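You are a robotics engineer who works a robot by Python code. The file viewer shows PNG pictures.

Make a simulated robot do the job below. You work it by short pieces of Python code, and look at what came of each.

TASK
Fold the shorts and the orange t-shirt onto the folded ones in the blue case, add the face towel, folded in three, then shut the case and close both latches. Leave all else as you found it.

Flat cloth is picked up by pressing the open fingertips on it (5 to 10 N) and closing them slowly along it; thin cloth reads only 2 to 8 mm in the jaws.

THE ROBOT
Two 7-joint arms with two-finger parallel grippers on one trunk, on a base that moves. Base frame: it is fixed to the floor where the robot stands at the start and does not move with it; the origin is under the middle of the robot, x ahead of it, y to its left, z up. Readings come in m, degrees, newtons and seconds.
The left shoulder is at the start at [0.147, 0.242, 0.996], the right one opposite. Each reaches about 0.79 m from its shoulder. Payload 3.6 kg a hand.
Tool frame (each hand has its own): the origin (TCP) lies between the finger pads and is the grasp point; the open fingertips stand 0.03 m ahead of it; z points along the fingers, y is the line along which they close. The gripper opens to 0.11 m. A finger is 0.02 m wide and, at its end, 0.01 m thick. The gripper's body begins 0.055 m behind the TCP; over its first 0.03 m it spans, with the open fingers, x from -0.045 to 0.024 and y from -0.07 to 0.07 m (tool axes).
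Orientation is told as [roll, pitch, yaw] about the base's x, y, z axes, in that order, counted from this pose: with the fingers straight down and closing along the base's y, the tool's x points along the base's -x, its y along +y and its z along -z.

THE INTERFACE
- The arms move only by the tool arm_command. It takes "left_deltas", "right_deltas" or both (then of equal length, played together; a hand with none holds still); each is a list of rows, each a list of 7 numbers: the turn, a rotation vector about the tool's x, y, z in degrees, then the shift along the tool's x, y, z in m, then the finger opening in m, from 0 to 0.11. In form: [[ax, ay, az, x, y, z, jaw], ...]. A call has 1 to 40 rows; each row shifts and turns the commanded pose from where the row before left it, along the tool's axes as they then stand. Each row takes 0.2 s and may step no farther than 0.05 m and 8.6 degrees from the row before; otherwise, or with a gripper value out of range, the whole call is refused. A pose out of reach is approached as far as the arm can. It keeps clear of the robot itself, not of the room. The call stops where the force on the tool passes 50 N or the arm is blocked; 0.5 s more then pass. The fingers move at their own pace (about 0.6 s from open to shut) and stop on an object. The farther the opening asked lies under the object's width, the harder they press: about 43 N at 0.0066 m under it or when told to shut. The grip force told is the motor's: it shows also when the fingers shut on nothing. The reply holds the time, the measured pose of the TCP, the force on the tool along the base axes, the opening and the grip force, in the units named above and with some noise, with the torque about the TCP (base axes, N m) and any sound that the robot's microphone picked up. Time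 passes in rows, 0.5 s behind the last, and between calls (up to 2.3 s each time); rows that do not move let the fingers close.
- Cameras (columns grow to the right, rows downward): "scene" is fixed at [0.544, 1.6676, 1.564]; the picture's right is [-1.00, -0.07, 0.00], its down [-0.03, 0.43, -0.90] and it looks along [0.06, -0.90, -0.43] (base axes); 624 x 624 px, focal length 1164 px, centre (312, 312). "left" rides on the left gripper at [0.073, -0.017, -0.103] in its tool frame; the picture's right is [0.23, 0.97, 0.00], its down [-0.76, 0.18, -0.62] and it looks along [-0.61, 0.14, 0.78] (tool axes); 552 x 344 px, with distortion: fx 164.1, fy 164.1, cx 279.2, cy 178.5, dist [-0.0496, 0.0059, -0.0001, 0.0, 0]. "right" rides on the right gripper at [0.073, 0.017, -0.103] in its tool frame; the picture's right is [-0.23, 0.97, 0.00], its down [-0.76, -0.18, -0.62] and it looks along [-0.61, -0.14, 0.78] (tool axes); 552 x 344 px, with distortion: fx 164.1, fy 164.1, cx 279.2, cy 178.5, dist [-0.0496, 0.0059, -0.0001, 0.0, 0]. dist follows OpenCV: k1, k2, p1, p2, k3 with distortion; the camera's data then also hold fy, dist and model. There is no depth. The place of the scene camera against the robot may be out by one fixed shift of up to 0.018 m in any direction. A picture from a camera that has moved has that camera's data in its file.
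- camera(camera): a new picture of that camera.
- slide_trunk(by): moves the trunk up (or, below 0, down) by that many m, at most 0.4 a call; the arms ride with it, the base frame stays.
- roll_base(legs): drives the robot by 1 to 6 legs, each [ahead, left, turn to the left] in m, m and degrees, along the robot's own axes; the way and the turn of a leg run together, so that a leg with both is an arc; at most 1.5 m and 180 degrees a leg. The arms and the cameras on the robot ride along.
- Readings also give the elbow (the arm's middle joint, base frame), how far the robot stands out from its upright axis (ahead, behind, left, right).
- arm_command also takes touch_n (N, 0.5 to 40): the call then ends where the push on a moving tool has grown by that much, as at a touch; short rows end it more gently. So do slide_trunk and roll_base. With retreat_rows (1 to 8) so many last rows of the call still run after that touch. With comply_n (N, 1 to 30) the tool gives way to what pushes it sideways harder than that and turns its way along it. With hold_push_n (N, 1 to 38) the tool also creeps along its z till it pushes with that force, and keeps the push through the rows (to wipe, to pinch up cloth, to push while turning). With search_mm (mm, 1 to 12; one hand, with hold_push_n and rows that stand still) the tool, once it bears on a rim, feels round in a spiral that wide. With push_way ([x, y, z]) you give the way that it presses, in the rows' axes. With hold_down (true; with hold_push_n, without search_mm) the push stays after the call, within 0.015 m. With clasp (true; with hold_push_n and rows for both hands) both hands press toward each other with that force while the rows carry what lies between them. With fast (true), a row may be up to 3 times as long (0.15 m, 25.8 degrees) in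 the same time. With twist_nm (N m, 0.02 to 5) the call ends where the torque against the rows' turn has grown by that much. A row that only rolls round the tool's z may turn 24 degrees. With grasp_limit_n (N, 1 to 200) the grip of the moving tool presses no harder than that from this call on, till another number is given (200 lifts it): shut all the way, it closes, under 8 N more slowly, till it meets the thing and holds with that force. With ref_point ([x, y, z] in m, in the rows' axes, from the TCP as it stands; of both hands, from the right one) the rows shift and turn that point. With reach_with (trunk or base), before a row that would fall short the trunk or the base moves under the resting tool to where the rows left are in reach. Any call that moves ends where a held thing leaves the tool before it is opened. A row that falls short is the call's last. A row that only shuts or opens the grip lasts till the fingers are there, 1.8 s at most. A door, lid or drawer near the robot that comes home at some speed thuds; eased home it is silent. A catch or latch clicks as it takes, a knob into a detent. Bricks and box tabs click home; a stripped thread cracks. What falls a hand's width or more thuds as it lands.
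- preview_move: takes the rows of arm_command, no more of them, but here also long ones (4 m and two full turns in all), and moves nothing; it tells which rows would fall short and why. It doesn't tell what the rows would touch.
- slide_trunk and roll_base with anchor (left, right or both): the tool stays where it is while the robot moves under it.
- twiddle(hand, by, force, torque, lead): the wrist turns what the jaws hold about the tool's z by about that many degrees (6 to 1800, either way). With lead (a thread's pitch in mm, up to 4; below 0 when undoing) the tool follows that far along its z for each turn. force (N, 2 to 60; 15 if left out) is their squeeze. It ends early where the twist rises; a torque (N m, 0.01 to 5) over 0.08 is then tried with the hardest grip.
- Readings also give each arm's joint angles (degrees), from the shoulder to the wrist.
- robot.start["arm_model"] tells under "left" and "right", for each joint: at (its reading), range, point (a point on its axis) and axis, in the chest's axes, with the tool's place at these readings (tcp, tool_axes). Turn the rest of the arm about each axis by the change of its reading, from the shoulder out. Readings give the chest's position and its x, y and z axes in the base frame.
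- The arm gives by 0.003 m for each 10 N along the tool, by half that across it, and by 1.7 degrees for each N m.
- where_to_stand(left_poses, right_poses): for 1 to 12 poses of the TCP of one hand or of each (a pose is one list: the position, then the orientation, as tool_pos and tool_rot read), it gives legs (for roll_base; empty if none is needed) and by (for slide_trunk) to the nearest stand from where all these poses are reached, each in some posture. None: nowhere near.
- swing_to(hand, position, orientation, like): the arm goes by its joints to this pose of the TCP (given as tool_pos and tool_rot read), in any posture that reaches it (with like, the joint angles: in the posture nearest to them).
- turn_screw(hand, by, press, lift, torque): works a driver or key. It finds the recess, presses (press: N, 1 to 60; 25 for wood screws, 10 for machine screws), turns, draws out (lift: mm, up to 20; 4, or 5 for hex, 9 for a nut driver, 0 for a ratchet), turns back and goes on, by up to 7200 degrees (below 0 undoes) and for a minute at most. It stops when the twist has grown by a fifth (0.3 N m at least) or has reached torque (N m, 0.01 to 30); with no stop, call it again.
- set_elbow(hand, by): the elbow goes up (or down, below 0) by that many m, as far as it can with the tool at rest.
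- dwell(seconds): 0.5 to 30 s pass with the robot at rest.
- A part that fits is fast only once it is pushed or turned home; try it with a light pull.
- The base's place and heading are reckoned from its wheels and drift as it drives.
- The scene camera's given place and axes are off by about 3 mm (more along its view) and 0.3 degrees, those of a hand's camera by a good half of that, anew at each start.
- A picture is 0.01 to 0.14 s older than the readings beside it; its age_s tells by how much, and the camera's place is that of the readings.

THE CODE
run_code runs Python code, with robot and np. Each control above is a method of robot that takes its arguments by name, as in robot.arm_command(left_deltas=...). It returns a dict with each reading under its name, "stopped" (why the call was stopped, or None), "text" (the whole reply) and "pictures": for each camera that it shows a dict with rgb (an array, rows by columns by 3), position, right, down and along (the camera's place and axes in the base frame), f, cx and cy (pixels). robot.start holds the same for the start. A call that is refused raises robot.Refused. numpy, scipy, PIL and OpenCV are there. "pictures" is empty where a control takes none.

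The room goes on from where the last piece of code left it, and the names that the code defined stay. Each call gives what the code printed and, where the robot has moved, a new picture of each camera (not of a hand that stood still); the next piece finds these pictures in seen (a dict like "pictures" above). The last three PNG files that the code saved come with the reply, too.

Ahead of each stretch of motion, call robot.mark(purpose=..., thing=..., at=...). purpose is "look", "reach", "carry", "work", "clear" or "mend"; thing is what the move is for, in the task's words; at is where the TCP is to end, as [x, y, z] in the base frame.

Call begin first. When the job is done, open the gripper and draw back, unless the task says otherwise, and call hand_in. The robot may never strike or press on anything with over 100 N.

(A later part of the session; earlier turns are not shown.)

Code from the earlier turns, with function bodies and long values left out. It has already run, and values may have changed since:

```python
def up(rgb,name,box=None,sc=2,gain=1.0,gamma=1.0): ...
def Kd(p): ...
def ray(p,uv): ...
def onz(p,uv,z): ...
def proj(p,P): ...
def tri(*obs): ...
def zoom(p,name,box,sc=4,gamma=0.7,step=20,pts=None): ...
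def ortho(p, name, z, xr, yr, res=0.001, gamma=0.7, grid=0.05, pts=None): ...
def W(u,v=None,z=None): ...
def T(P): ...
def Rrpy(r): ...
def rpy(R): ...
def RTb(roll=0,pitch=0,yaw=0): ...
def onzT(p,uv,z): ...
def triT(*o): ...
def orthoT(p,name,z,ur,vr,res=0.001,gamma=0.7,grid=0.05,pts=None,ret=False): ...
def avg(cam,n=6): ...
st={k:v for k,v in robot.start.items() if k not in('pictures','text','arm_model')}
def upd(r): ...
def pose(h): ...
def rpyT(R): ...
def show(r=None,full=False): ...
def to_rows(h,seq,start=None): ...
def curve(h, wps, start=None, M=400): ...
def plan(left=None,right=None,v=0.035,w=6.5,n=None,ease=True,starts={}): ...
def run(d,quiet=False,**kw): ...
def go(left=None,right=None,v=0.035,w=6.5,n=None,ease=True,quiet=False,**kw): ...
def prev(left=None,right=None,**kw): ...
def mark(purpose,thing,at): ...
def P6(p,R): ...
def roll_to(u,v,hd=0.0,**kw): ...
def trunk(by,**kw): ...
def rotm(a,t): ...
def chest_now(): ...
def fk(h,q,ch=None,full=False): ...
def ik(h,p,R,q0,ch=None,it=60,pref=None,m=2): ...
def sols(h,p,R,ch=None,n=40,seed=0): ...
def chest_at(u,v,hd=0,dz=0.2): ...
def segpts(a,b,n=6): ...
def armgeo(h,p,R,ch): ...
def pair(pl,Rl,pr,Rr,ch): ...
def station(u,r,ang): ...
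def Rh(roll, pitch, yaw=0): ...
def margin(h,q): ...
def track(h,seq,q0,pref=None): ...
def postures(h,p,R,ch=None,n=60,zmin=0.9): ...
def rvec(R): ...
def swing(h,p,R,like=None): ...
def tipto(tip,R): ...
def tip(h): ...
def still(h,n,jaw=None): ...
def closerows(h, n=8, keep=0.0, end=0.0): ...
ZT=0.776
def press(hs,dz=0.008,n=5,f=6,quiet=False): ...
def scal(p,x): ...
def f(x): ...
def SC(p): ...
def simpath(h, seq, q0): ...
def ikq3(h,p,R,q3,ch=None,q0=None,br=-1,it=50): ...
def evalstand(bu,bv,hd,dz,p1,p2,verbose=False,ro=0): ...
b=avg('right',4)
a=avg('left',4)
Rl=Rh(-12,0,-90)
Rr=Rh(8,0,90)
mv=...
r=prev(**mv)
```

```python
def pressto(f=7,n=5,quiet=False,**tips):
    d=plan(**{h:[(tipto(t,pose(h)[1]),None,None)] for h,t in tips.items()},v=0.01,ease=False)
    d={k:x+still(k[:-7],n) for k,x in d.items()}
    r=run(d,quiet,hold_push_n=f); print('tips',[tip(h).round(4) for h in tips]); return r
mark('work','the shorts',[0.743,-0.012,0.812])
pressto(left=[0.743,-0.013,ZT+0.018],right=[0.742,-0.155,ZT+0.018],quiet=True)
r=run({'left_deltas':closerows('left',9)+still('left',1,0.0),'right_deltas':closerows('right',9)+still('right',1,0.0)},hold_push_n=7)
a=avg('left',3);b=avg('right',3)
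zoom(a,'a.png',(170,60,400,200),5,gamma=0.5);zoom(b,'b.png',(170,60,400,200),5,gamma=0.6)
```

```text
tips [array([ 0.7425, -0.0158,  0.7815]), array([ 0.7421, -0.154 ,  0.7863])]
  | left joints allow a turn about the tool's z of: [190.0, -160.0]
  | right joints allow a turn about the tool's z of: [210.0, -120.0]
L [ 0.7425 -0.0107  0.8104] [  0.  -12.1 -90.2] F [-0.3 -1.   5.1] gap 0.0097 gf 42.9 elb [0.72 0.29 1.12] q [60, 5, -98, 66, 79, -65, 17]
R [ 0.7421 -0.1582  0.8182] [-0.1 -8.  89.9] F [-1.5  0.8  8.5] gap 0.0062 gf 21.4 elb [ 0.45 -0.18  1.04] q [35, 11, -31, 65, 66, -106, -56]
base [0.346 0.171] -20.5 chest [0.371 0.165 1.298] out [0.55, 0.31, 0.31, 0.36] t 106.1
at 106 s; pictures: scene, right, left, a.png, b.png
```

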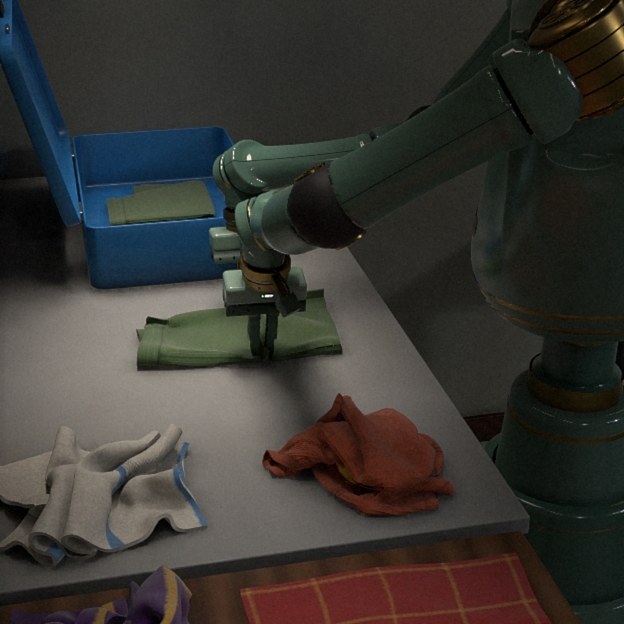

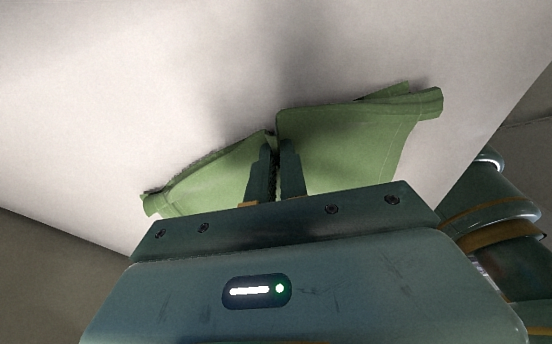

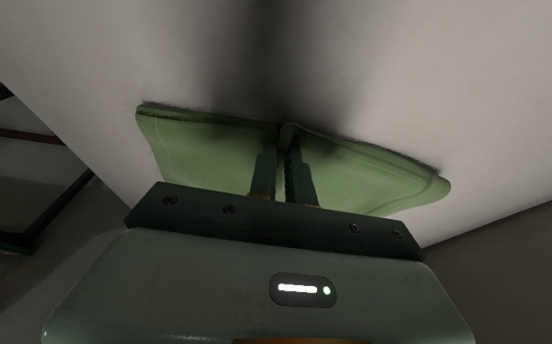

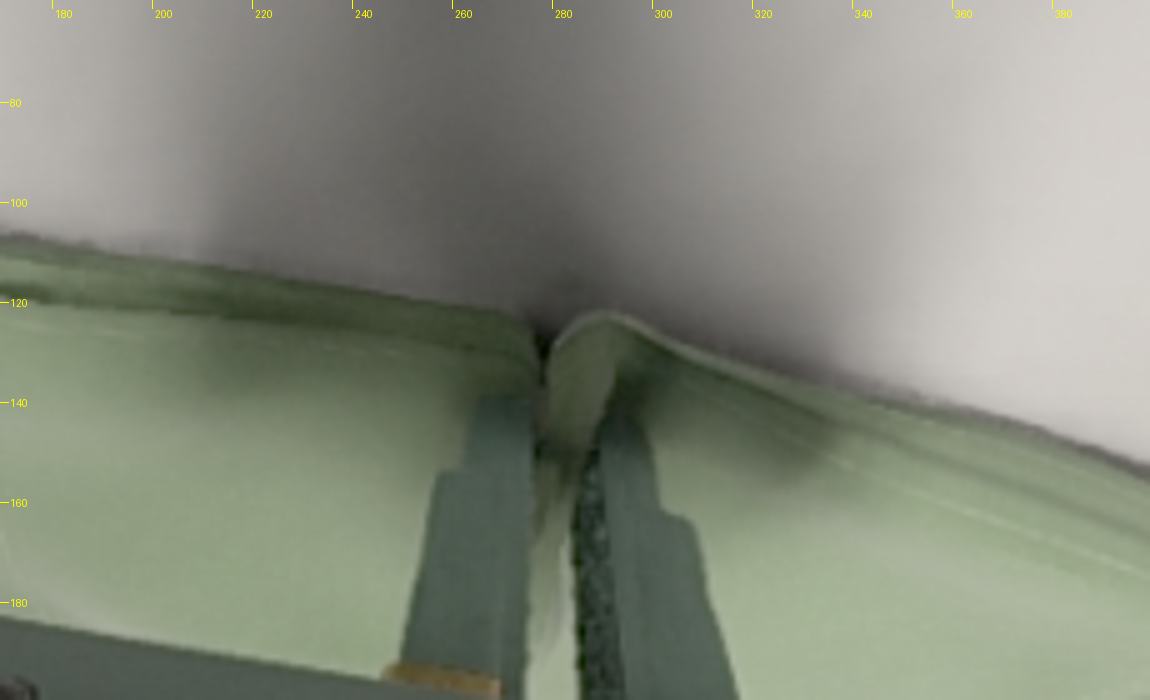

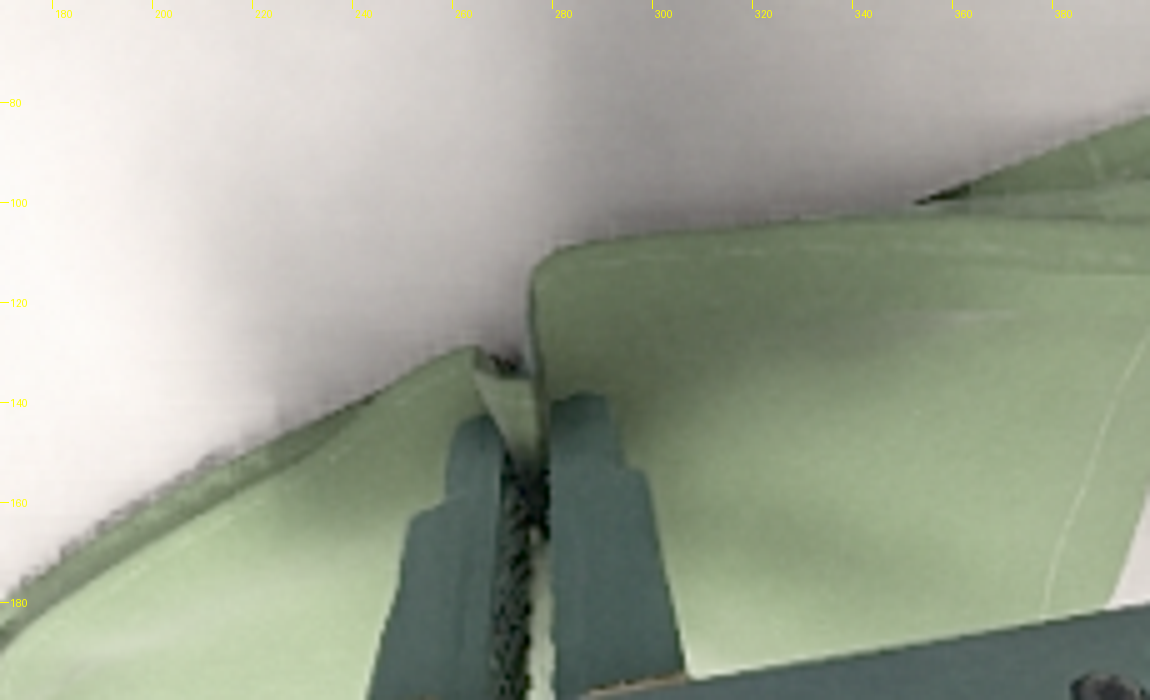

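```python
Rl=Rh(-12,-10,-90);Rr=Rh(8,-10,90)
mark('carry','the shorts',[0.78,-0.085,1.04])
mv=dict(left=[(tipto([0.755,-0.014,ZT+0.09],Rh(-12,-4,-90)),Rh(-12,-4,-90)),(tipto([0.78,-0.012,ZT+0.235],Rl),Rl)],right=[(tipto([0.755,-0.156,ZT+0.094],Rh(8,-4,90)),Rh(8,-4,90)),(tipto([0.78,-0.158,ZT+0.239],Rr),Rr)],v=0.022)
r=prev(**mv)
if 'fall short' not in r['text']: go(**mv)
c=SC(avg('scene',2));zoom(c,'c.png',(110,100,380,380),4,gamma=0.55)
```

```text
13 rows: every row is in reach
  | left joints allow a turn about the tool's z of: [210.0, -130.0]
  | right joints allow a turn about the tool's z of: [190.0, -160.0]
L [ 0.7746 -0.0068  1.0377] [ 10.1 -12.3 -90. ] F [-0.5 -6.5 -1. ] gap 0.0094 gf 41.7 elb [0.78 0.32 1.25] q [85, 14, -93, 96, 95, -92, 44]
R [ 0.7754 -0.1584  1.0417] [-9.9 -8.1 90.5] F [-0.1  6.8 -0.2] gap 0.0062 gf 21.7 elb [ 0.49 -0.23  1.1 ] q [48, 19, -31, 92, 100, -139, -20]
base [0.346 0.171] -20.5 chest [0.372 0.164 1.298] out [0.57, 0.31, 0.34, 0.4] t 109.0
at 110 s; pictures: scene, right, left, c.png
```

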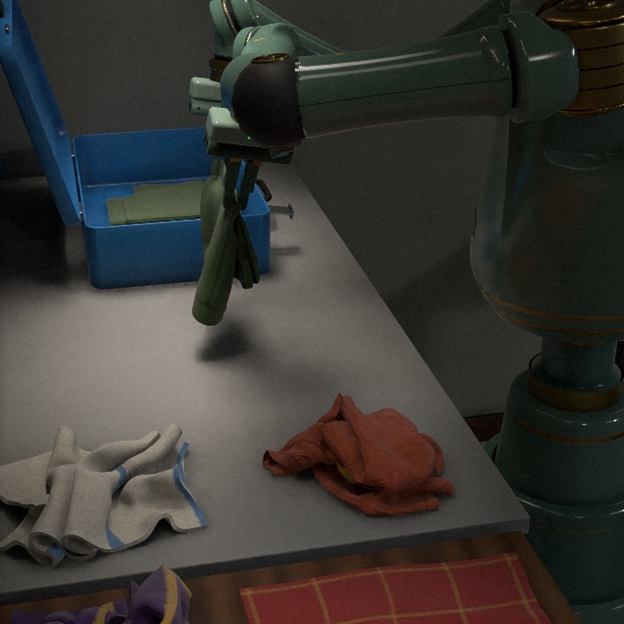

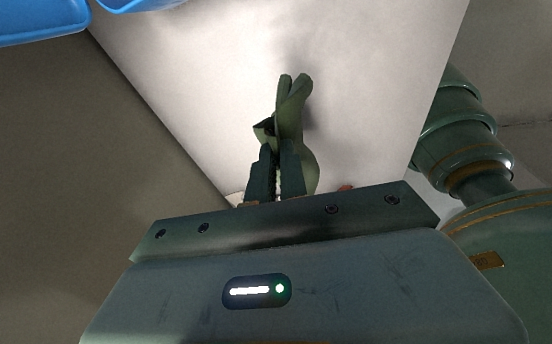

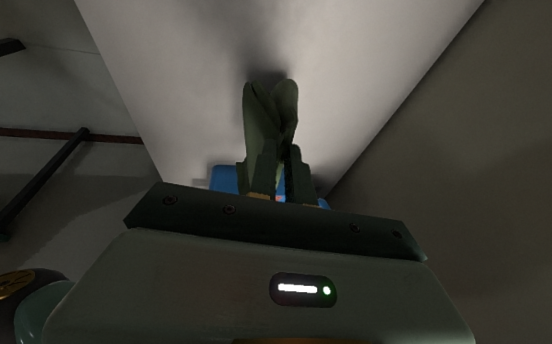

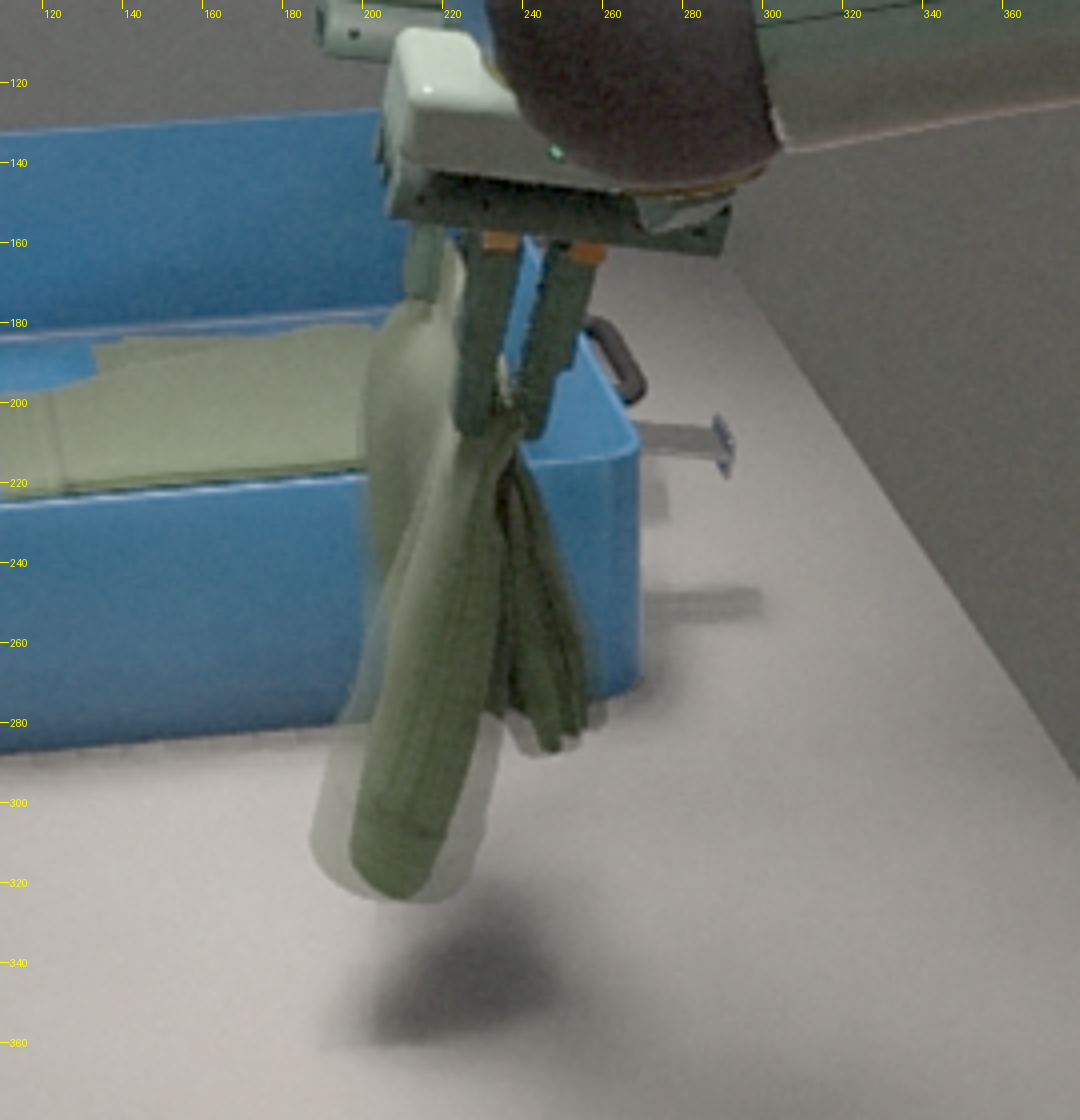

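```python
Rl=Rh(-12,-18,-90);Rr=Rh(8,-18,90)
mark('carry','the shorts',[0.86,-0.68,1.12])
mv=dict(left=[(tipto([0.86,-0.016,1.092],Rl),Rl)],right=[(tipto([0.86,-0.153,1.096],Rr),Rr)],v=0.02)
r=prev(**mv)
if 'fall short' not in r['text']: go(**mv)
print(tip('left'),tip('right'))
```

```text
8 rows: every row is in reach
  | left joints allow a turn about the tool's z of: [210.0, -140.0]
  | right joints allow a turn about the tool's z of: [200.0, -140.0]
L [ 0.851  -0.0092  1.1193] [ 17.6 -11.7 -89.9] F [-0.3 -3.  -0.7] gap 0.0094 gf 42.0 elb [0.78 0.32 1.29] q [93, 14, -89, 87, 100, -97, 36]
R [ 0.8507 -0.1594  1.123 ] [-17.8  -7.9  89.9] F [-0.4  3.3 -0.6] gap 0.0062 gf 21.8 elb [ 0.54 -0.21  1.15] q [62, 11, -28, 79, 92, -135, -26]
base [0.346 0.171] -20.5 chest [0.372 0.164 1.298] out [0.63, 0.31, 0.35, 0.36] t 113.0
[ 0.8601214  -0.01493948  1.09129842] [ 0.85989137 -0.15546618  1.0947072 ]
at 113 s; pictures: scene, right, left
```

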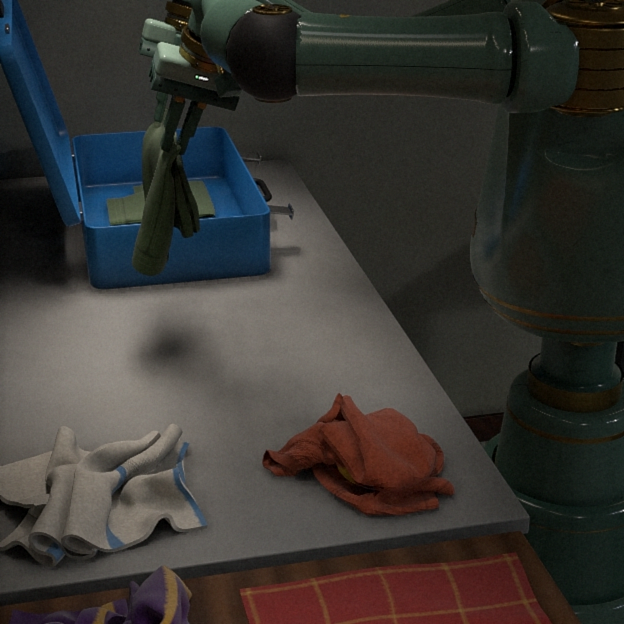

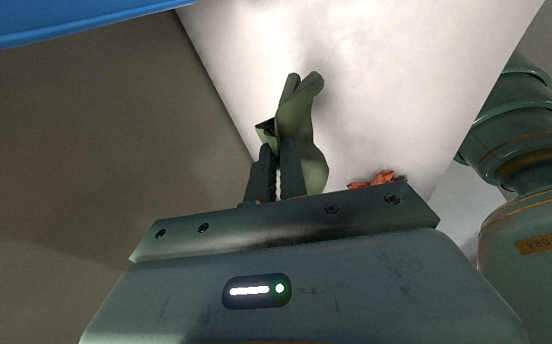

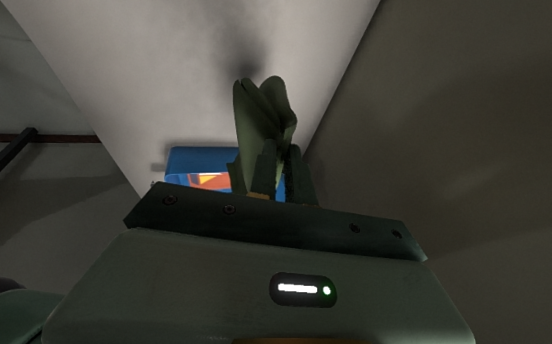

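```python
r=upd(robot.set_elbow(hand='right',by=-0.012));show(r)
roll_to(0.346,-0.41,-20.5)
a=avg('left',3);b=avg('right',3)
orthoT(a,'ol.png',ZT+0.014,(0.6,1.05),(-0.95,-0.25),res=0.0006,gamma=0.6)
orthoT(b,'o.png',ZT+0.014,(0.6,1.05),(-0.95,-0.25),res=0.0006,gamma=0.8)
```

```text
L [ 0.8516 -0.01    1.1189] [ 17.6 -11.7 -89.9] F [-0.2 -1.3 -0.4] gap 0.0094 gf 41.2 elb [0.78 0.32 1.29] q [93, 14, -89, 86, 100, -97, 36]
R [ 0.8515 -0.1599  1.1235] [-17.9  -7.8  89.8] F [-0.2  1.6 -0.2] gap 0.0062 gf 20.3 elb [ 0.55 -0.19  1.14] q [60, 7, -22, 79, 89, -141, -26]
base [0.346 0.171] -20.5 chest [0.372 0.164 1.297] out [0.63, 0.31, 0.35, 0.33] t 114.5
L [ 0.85   -0.598   1.1185] [ 18.  -11.8 -89.6] F [-0.3 -2.1 -0.7] gap 0.0094 gf 40.7 elb [ 0.78 -0.27  1.29] q [93, 14, -89, 87, 100, -97, 37]
R [ 0.8512 -0.7483  1.1234] [-17.9  -7.8  90.2] F [-0.1  2.3  0. ] gap 0.0062 gf 21.1 elb [ 0.55 -0.78  1.15] q [60, 7, -22, 79, 90, -141, -26]
base [ 0.35  -0.418] -20.4 chest [ 0.37  -0.428  1.297] out [0.63, 0.31, 0.35, 0.33] t 118.5
at 120 s; pictures: scene, right, left, ol.png, o.png
```

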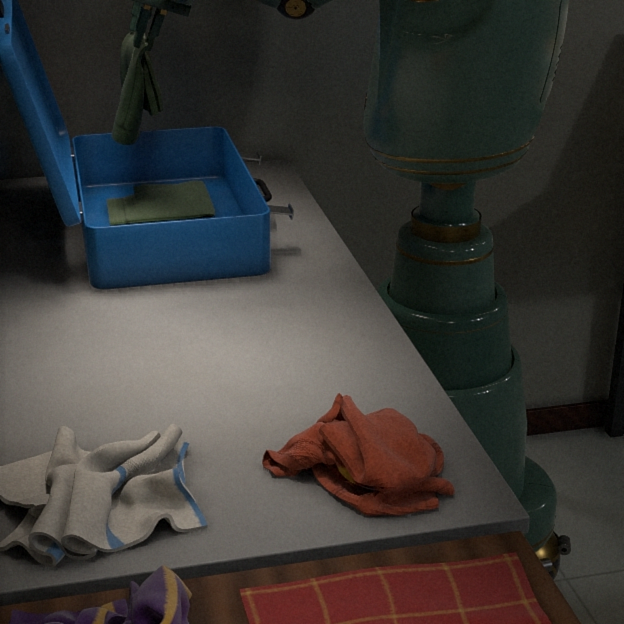

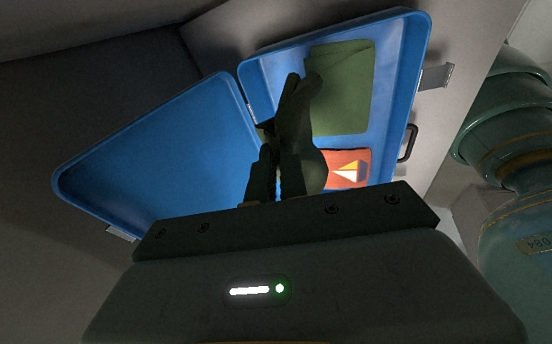

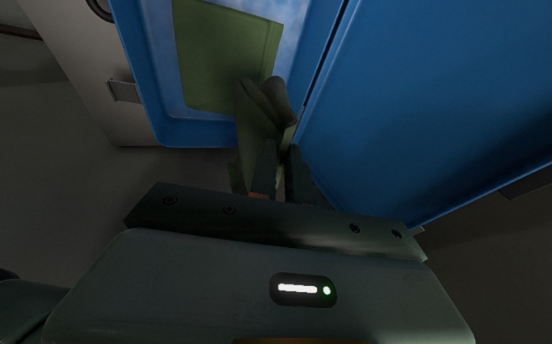

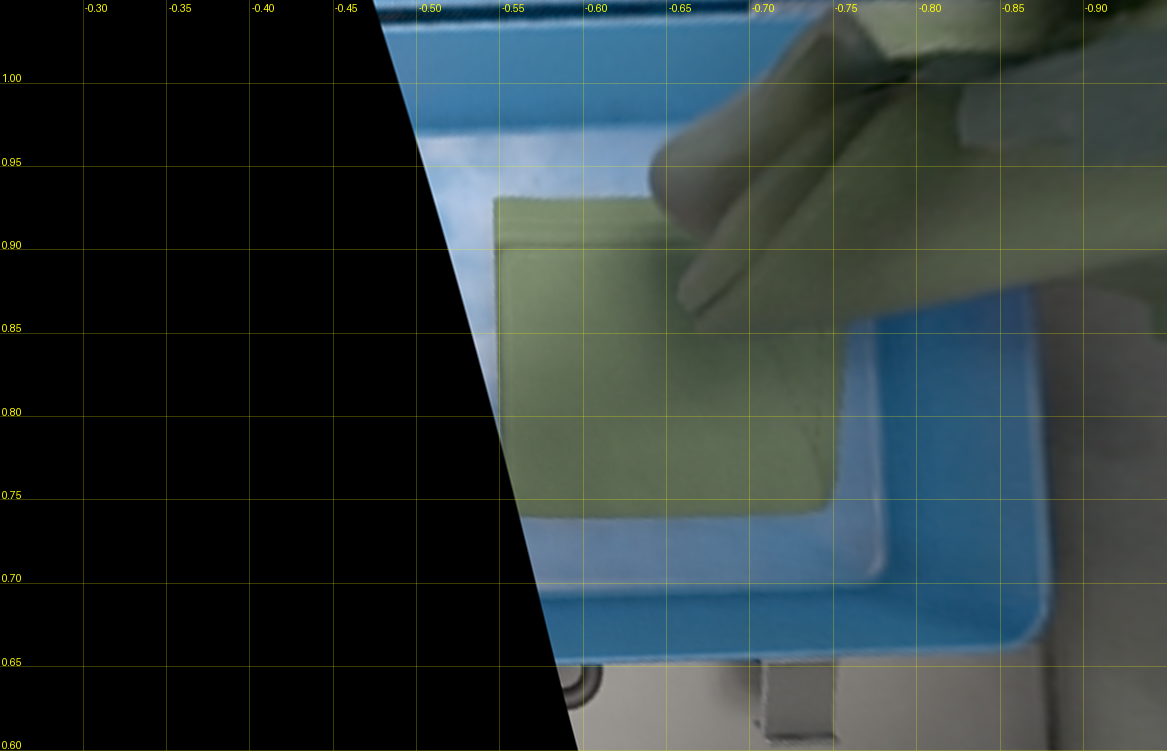

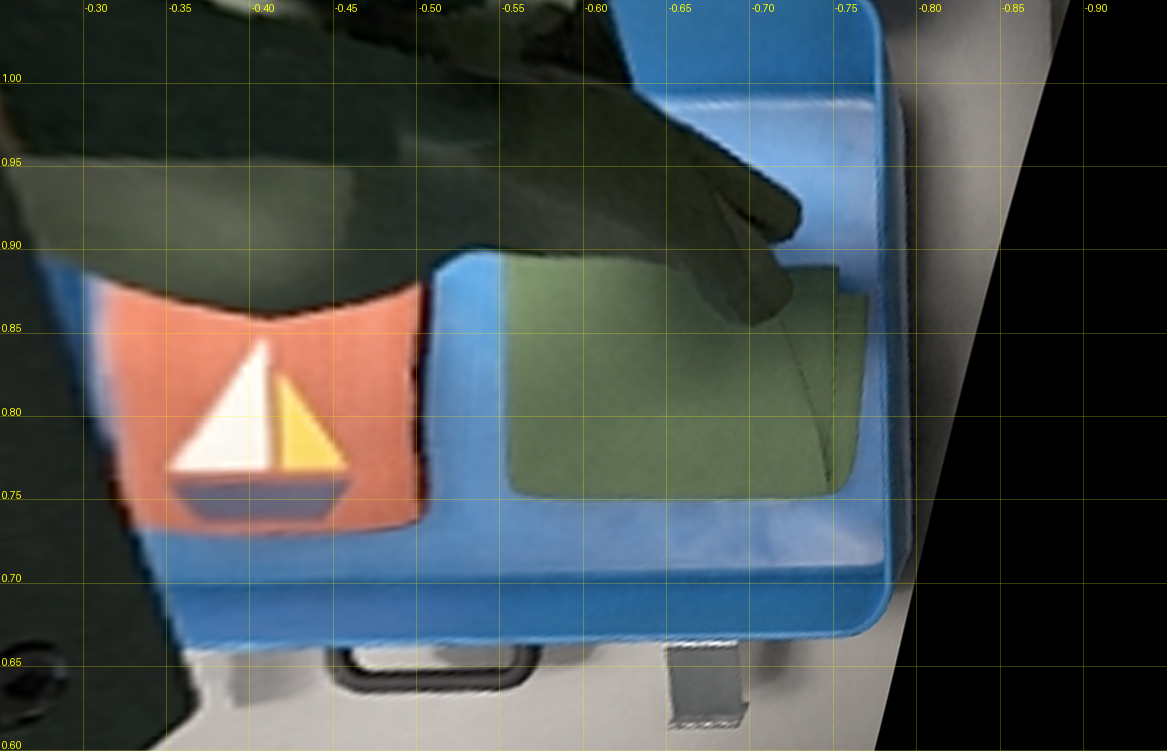

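```python
def two(u,z,p,vl,vr,rl=-12,rr=8,dzr=0.004,dur=0.004,jaw=None):
    Rl=Rh(rl,p,-90);Rr=Rh(rr,p,90)
    return (tipto([u-dur,vl,z],Rl),Rl,jaw),(tipto([u+dur,vr,z+dzr],Rr),Rr,jaw)
def both(wps,**kw):
    mv=dict(left=[w[0] for w in wps],right=[w[1] for w in wps])
    pk={k:kw[k] for k in('v','w','n','ease') if k in kw}
    r=prev(**mv,**pk)
    if 'fall short' not in r['text']: return go(**mv,**kw)
vl,vr=-0.573,-0.711
mark('carry','the shorts',[0.76,-0.64,0.845])
both([two(0.905,1.03,-24,vl,vr),two(0.915,0.967,-26,vl,vr),two(0.882,0.905,-26,vl,vr),two(0.85,0.878,-22,vl,vr)],v=0.018)
c=SC(avg('scene',3));zoom(c,'c.png',(60,60,290,240),5.5,gamma=0.5)
```

```text
17 rows: every row is in reach
  | left joints allow a turn about the tool's z of: [220.0, -180.0]
  | right joints allow a turn about the tool's z of: [140.0, -130.0]
L [ 0.8343 -0.5669  0.9059] [ 22.1 -11.9 -90.1] F [-0.4  0.1 -0.1] gap 0.0094 gf 41.4 elb [ 0.75 -0.26  1.17] q [70, 15, -99, 84, 65, -78, 37]
R [ 0.8425 -0.7142  0.9099] [-22.   -8.   89.9] F [-0.1  0.3  0.3] gap 0.0062 gf 20.8 elb [ 0.48 -0.76  1.06] q [40, 8, -31, 72, 57, -93, -54]
base [ 0.351 -0.418] -20.4 chest [ 0.37  -0.427  1.298] out [0.61, 0.31, 0.36, 0.34] t 123.8
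at 124 s; pictures: scene, right, left, c.png
```

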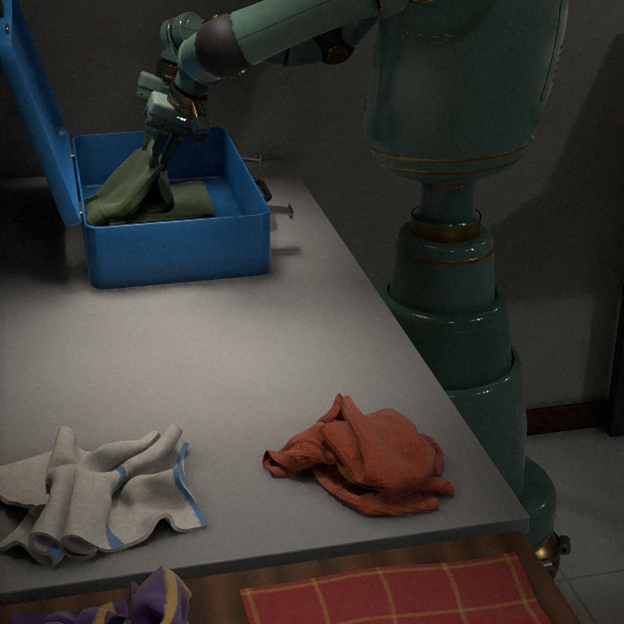

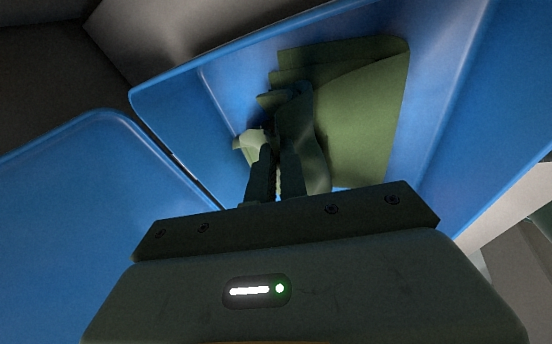

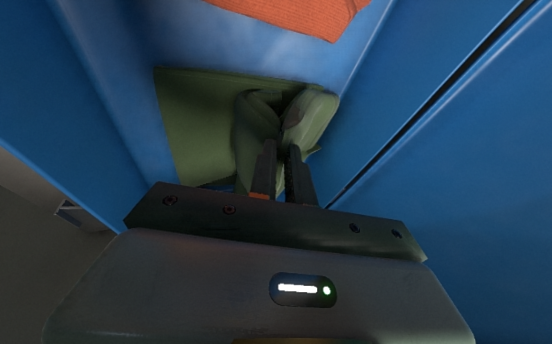

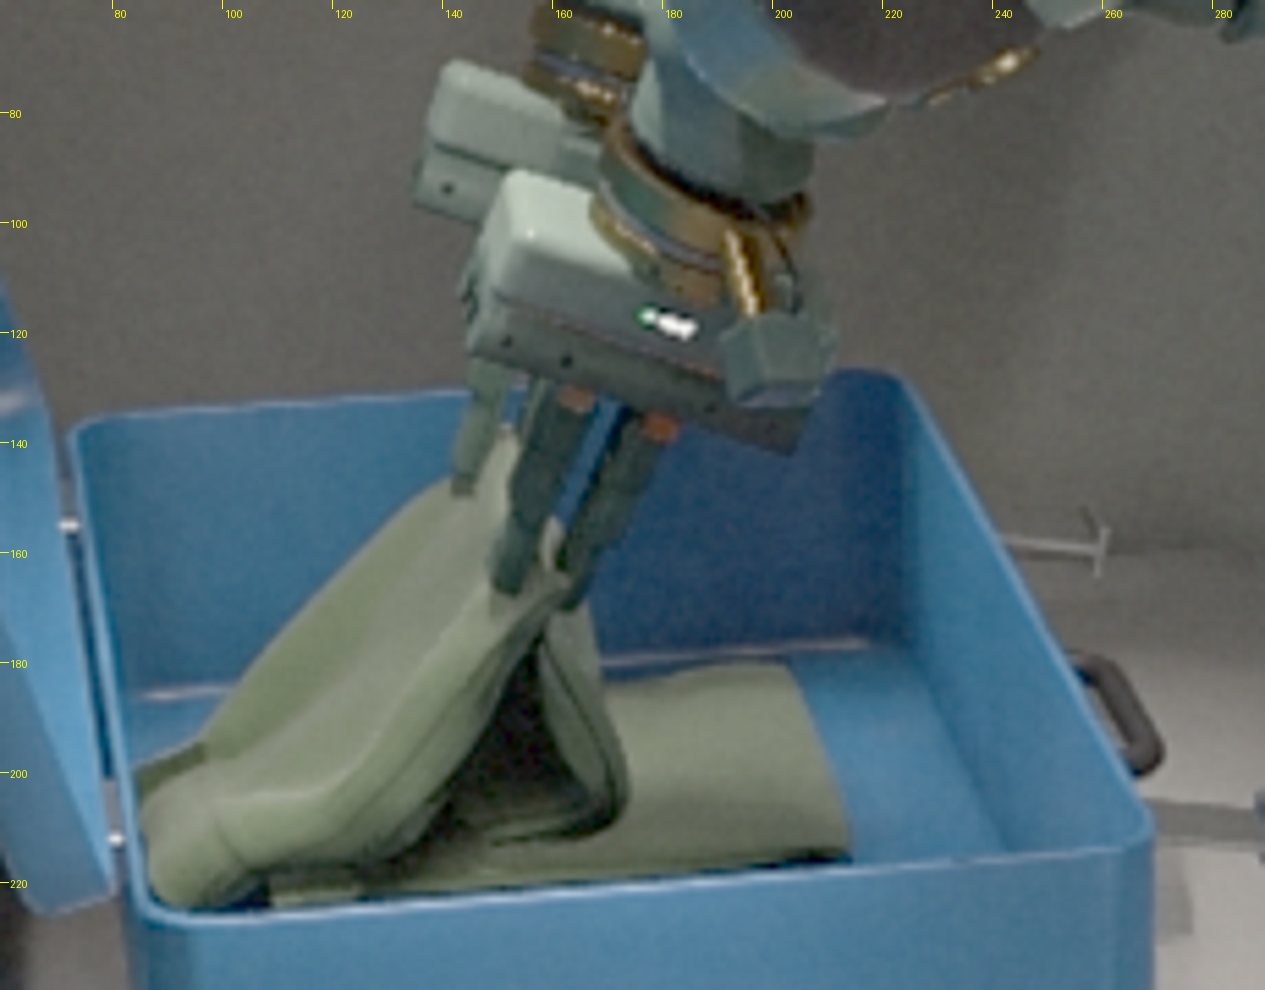

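```python
both([two(0.80,0.862,-12,vl,vr),two(0.772,0.842,-2,vl,vr),two(0.758,0.828,4,vl,vr)],v=0.014,w=4)
c=SC(avg('scene',3));zoom(c,'c.png',(60,60,290,240),5.5,gamma=0.5)
```

```text
10 rows: every row is in reach
  | left joints allow a turn about the tool's z of: [180.0, -150.0]
  | right joints allow a turn about the tool's z of: [200.0, -130.0]
L [ 0.7564 -0.567   0.8575] [ -4.1 -12.2 -89.7] F [0.4 0.1 0.1] gap 0.0092 gf 41.0 elb [ 0.74 -0.26  1.14] q [64, 14, -94, 78, 88, -72, 17]
R [ 0.7641 -0.715   0.8617] [ 3.8 -8.  90.1] F [0.2 0.  0. ] gap 0.0053 gf 43.3 elb [ 0.49 -0.75  1.06] q [40, 6, -31, 64, 71, -120, -45]
base [ 0.35  -0.418] -20.4 chest [ 0.37  -0.427  1.297] out [0.58, 0.31, 0.36, 0.33] t 126.4
at 126 s; pictures: scene, right, left, c.png
```

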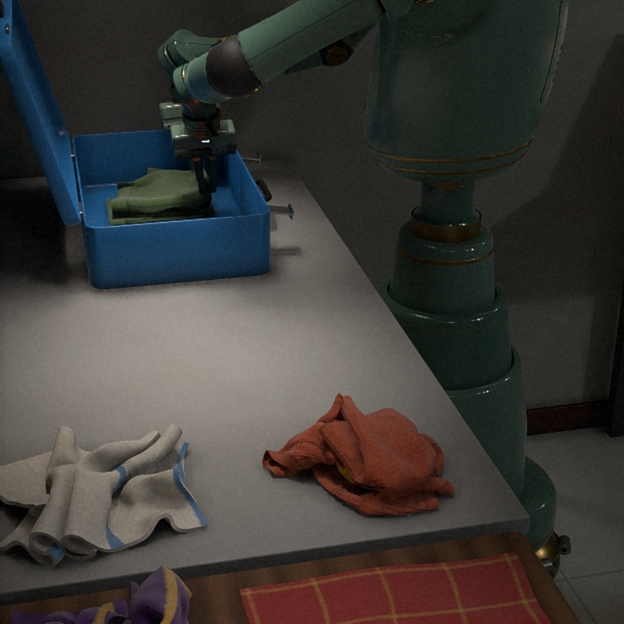

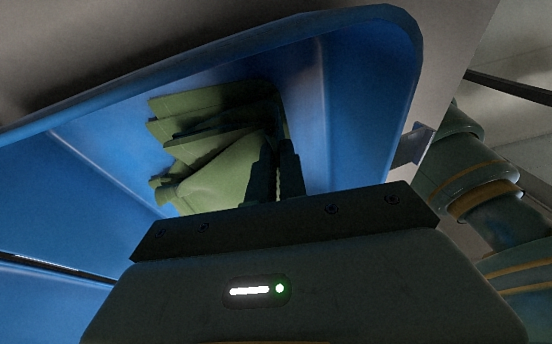

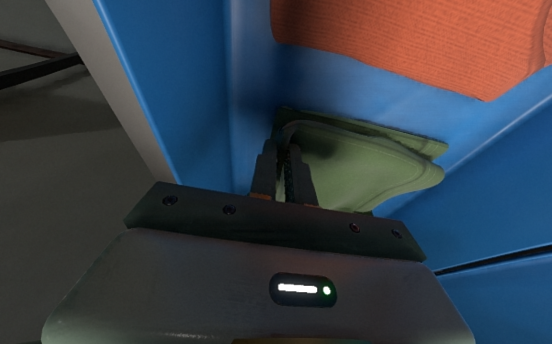

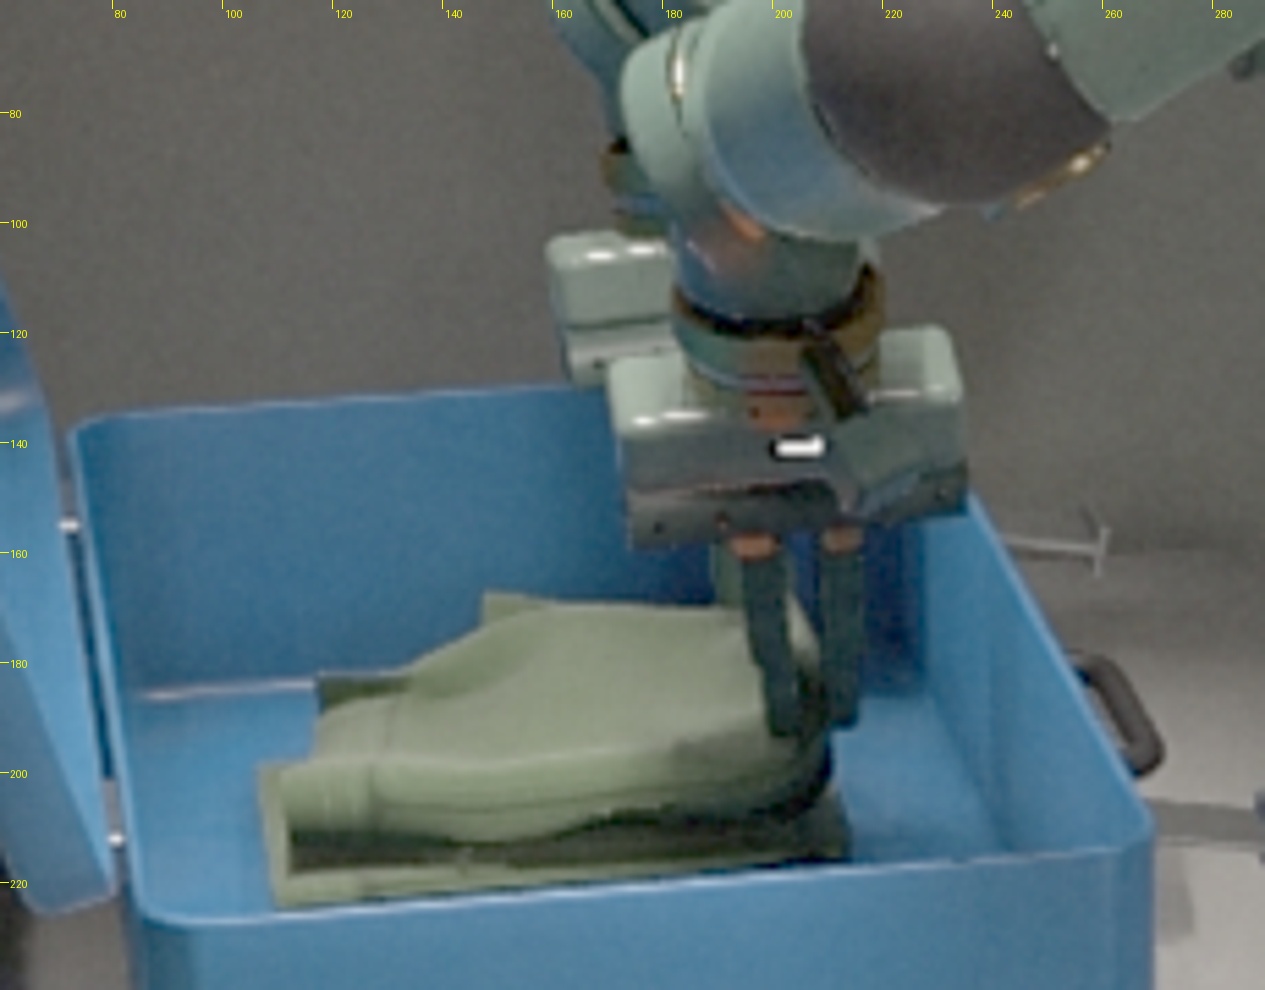

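```python
mark('clear','the shorts',[0.78,-0.64,1.06])
both([two(0.753,0.829,4,vl,vr,jaw=0.032),two(0.752,0.86,4,vl,vr,jaw=0.034),two(0.76,0.92,0,vl,vr,jaw=0.04),two(0.81,1.05,-12,vl+0.04,vr+0.02,jaw=0.07)],v=0.022,w=4)
c=SC(avg('scene',4));zoom(c,'c.png',(60,100,290,240),5.5,gamma=0.5)
b=avg('right',3);orthoT(b,'o.png',ZT+0.03,(0.6,1.05),(-0.9,-0.2),res=0.0006,gamma=0.7)
```

```text
14 rows: every row is in reach
  | left joints allow a turn about the tool's z of: [210.0, -130.0]
  | right joints allow a turn about the tool's z of: [190.0, -160.0]
L [ 0.8    -0.5269  1.0788] [ 12.1 -12.1 -90.3] F [-0.3  0.1  0.1] gap 0.0683 gf 0.2 elb [ 0.79 -0.2   1.28] q [91, 27, -93, 107, 99, -92, 41]
R [ 0.8086 -0.695   1.0825] [-11.8  -7.8  90.1] F [-0.1  0.1  0. ] gap 0.0683 gf 0.1 elb [ 0.53 -0.8   1.13] q [57, 14, -38, 89, 101, -139, -11]
base [ 0.35  -0.418] -20.4 chest [ 0.37  -0.427  1.297] out [0.58, 0.31, 0.42, 0.36] t 129.7
at 130 s; pictures: scene, right, left, c.png, o.png
```

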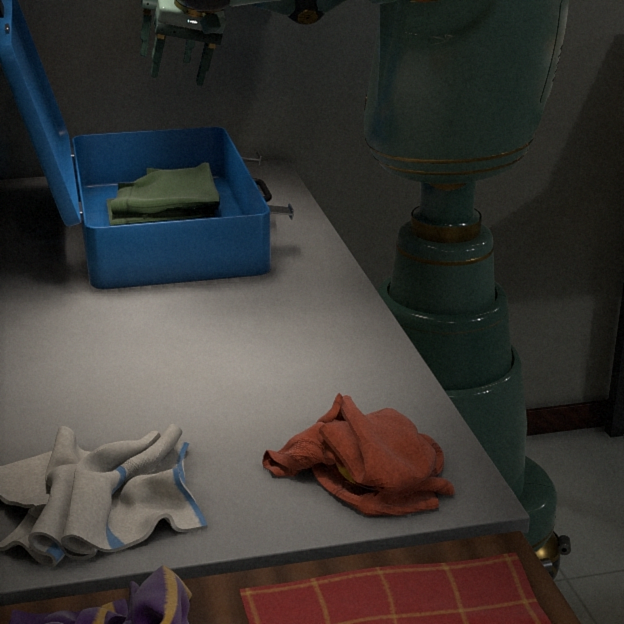

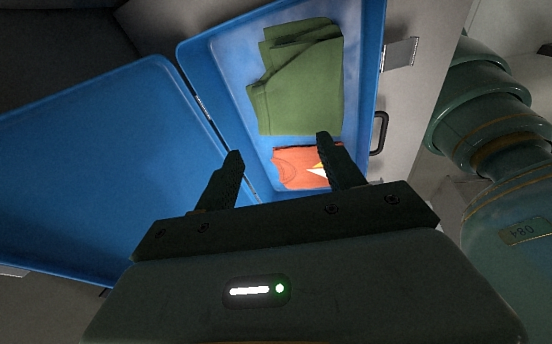

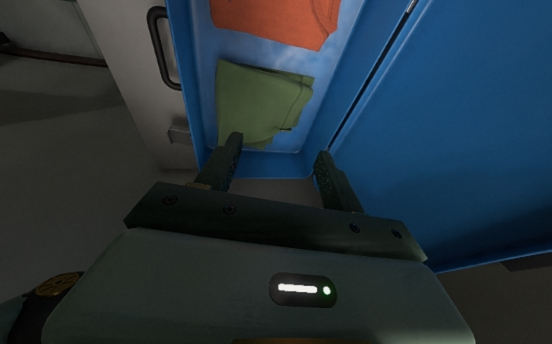

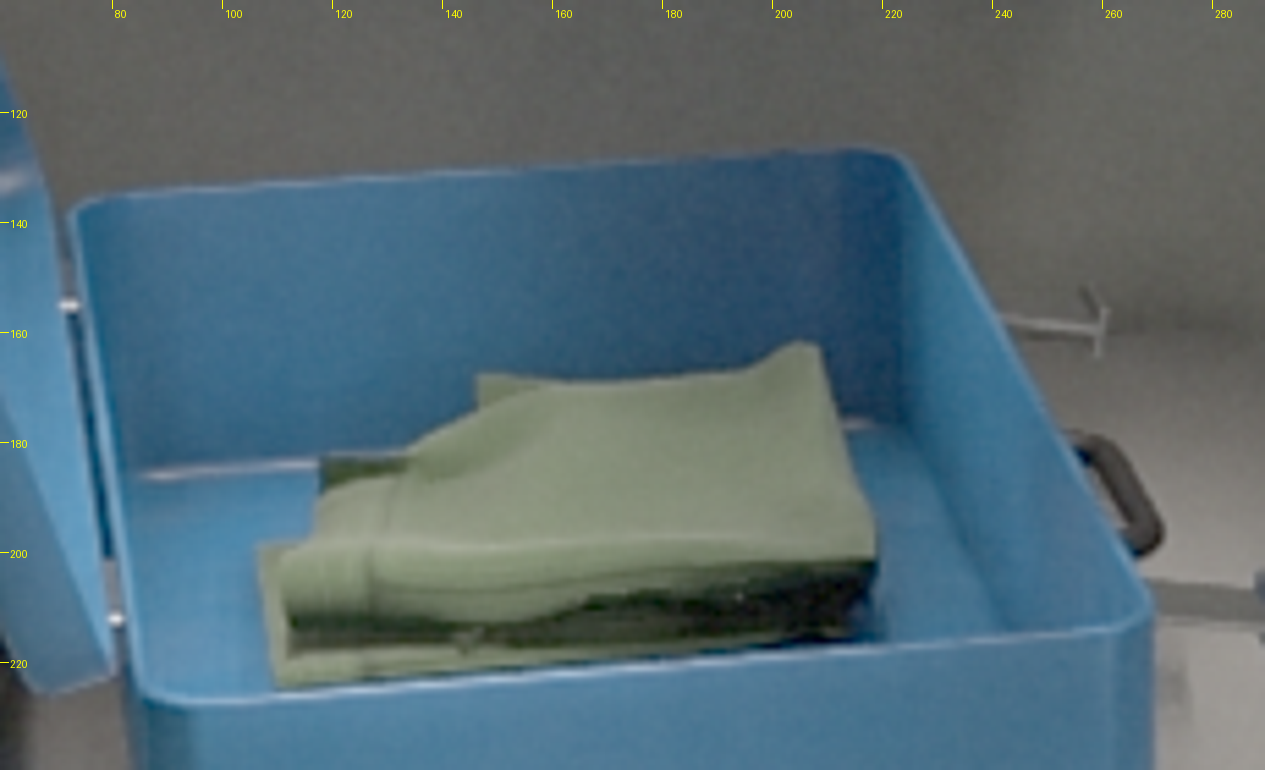

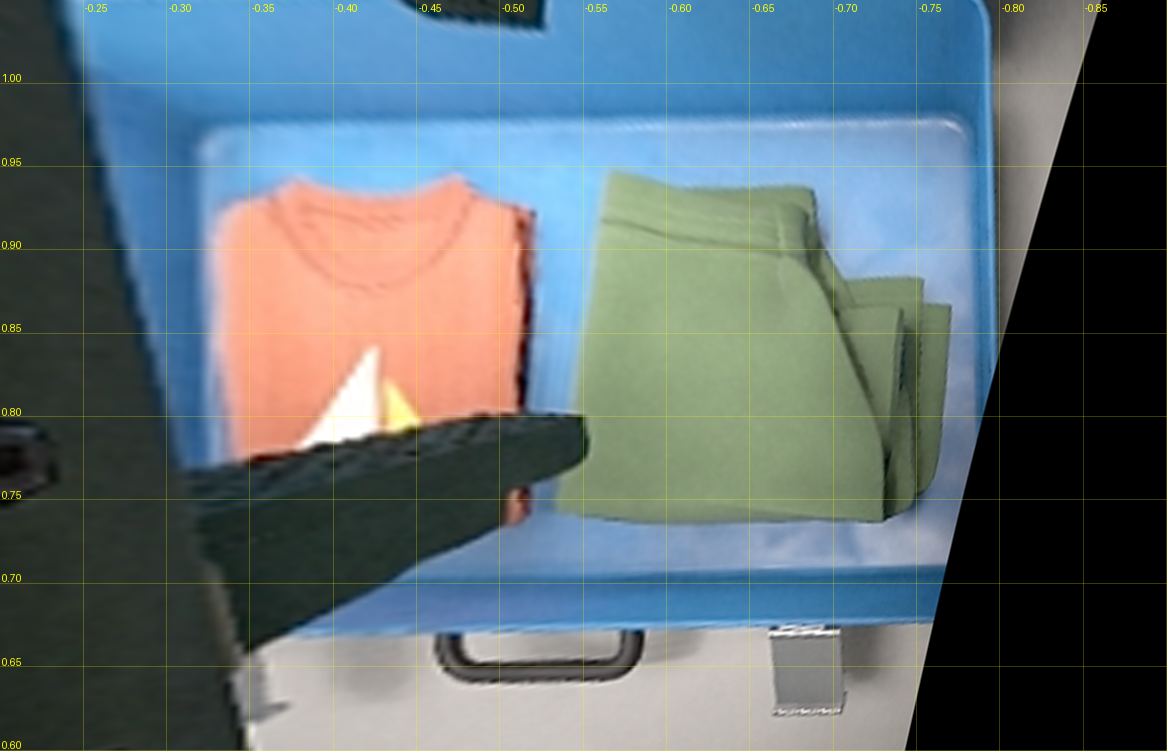

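```python
Rcase=b
mark('reach','the orange t-shirt',[0.70,0.33,1.08])
roll_to(0.25,0.30,0)
a=avg('left',6);b=avg('right',6);c=SC(avg('scene',6))
orthoT(a,'ol.png',ZT+0.03,(0.53,0.88),(0.13,0.48),res=0.00035,gamma=0.6)
orthoT(b,'o.png',ZT+0.03,(0.53,0.88),(0.13,0.48),res=0.00035,gamma=0.9)
```

```text
L [0.7052 0.3395 1.0785] [ 12.  -12.1 -70.6] F [-0.4  0.   0.1] gap 0.0683 gf 0.2 elb [0.58 0.64 1.28] q [91, 27, -93, 107, 99, -92, 41]
R [0.7694 0.1847 1.082 ] [-11.8  -7.8 109.8] F [ 0.1 -0.1  0.1] gap 0.0683 gf 0.0 elb [ 0.54 -0.01  1.13] q [57, 14, -38, 89, 101, -139, -11]
base [0.239 0.288] -0.8 chest [0.266 0.289 1.297] out [0.58, 0.32, 0.41, 0.37] t 134.6
at 135 s; pictures: scene, right, left, ol.png, o.png
```

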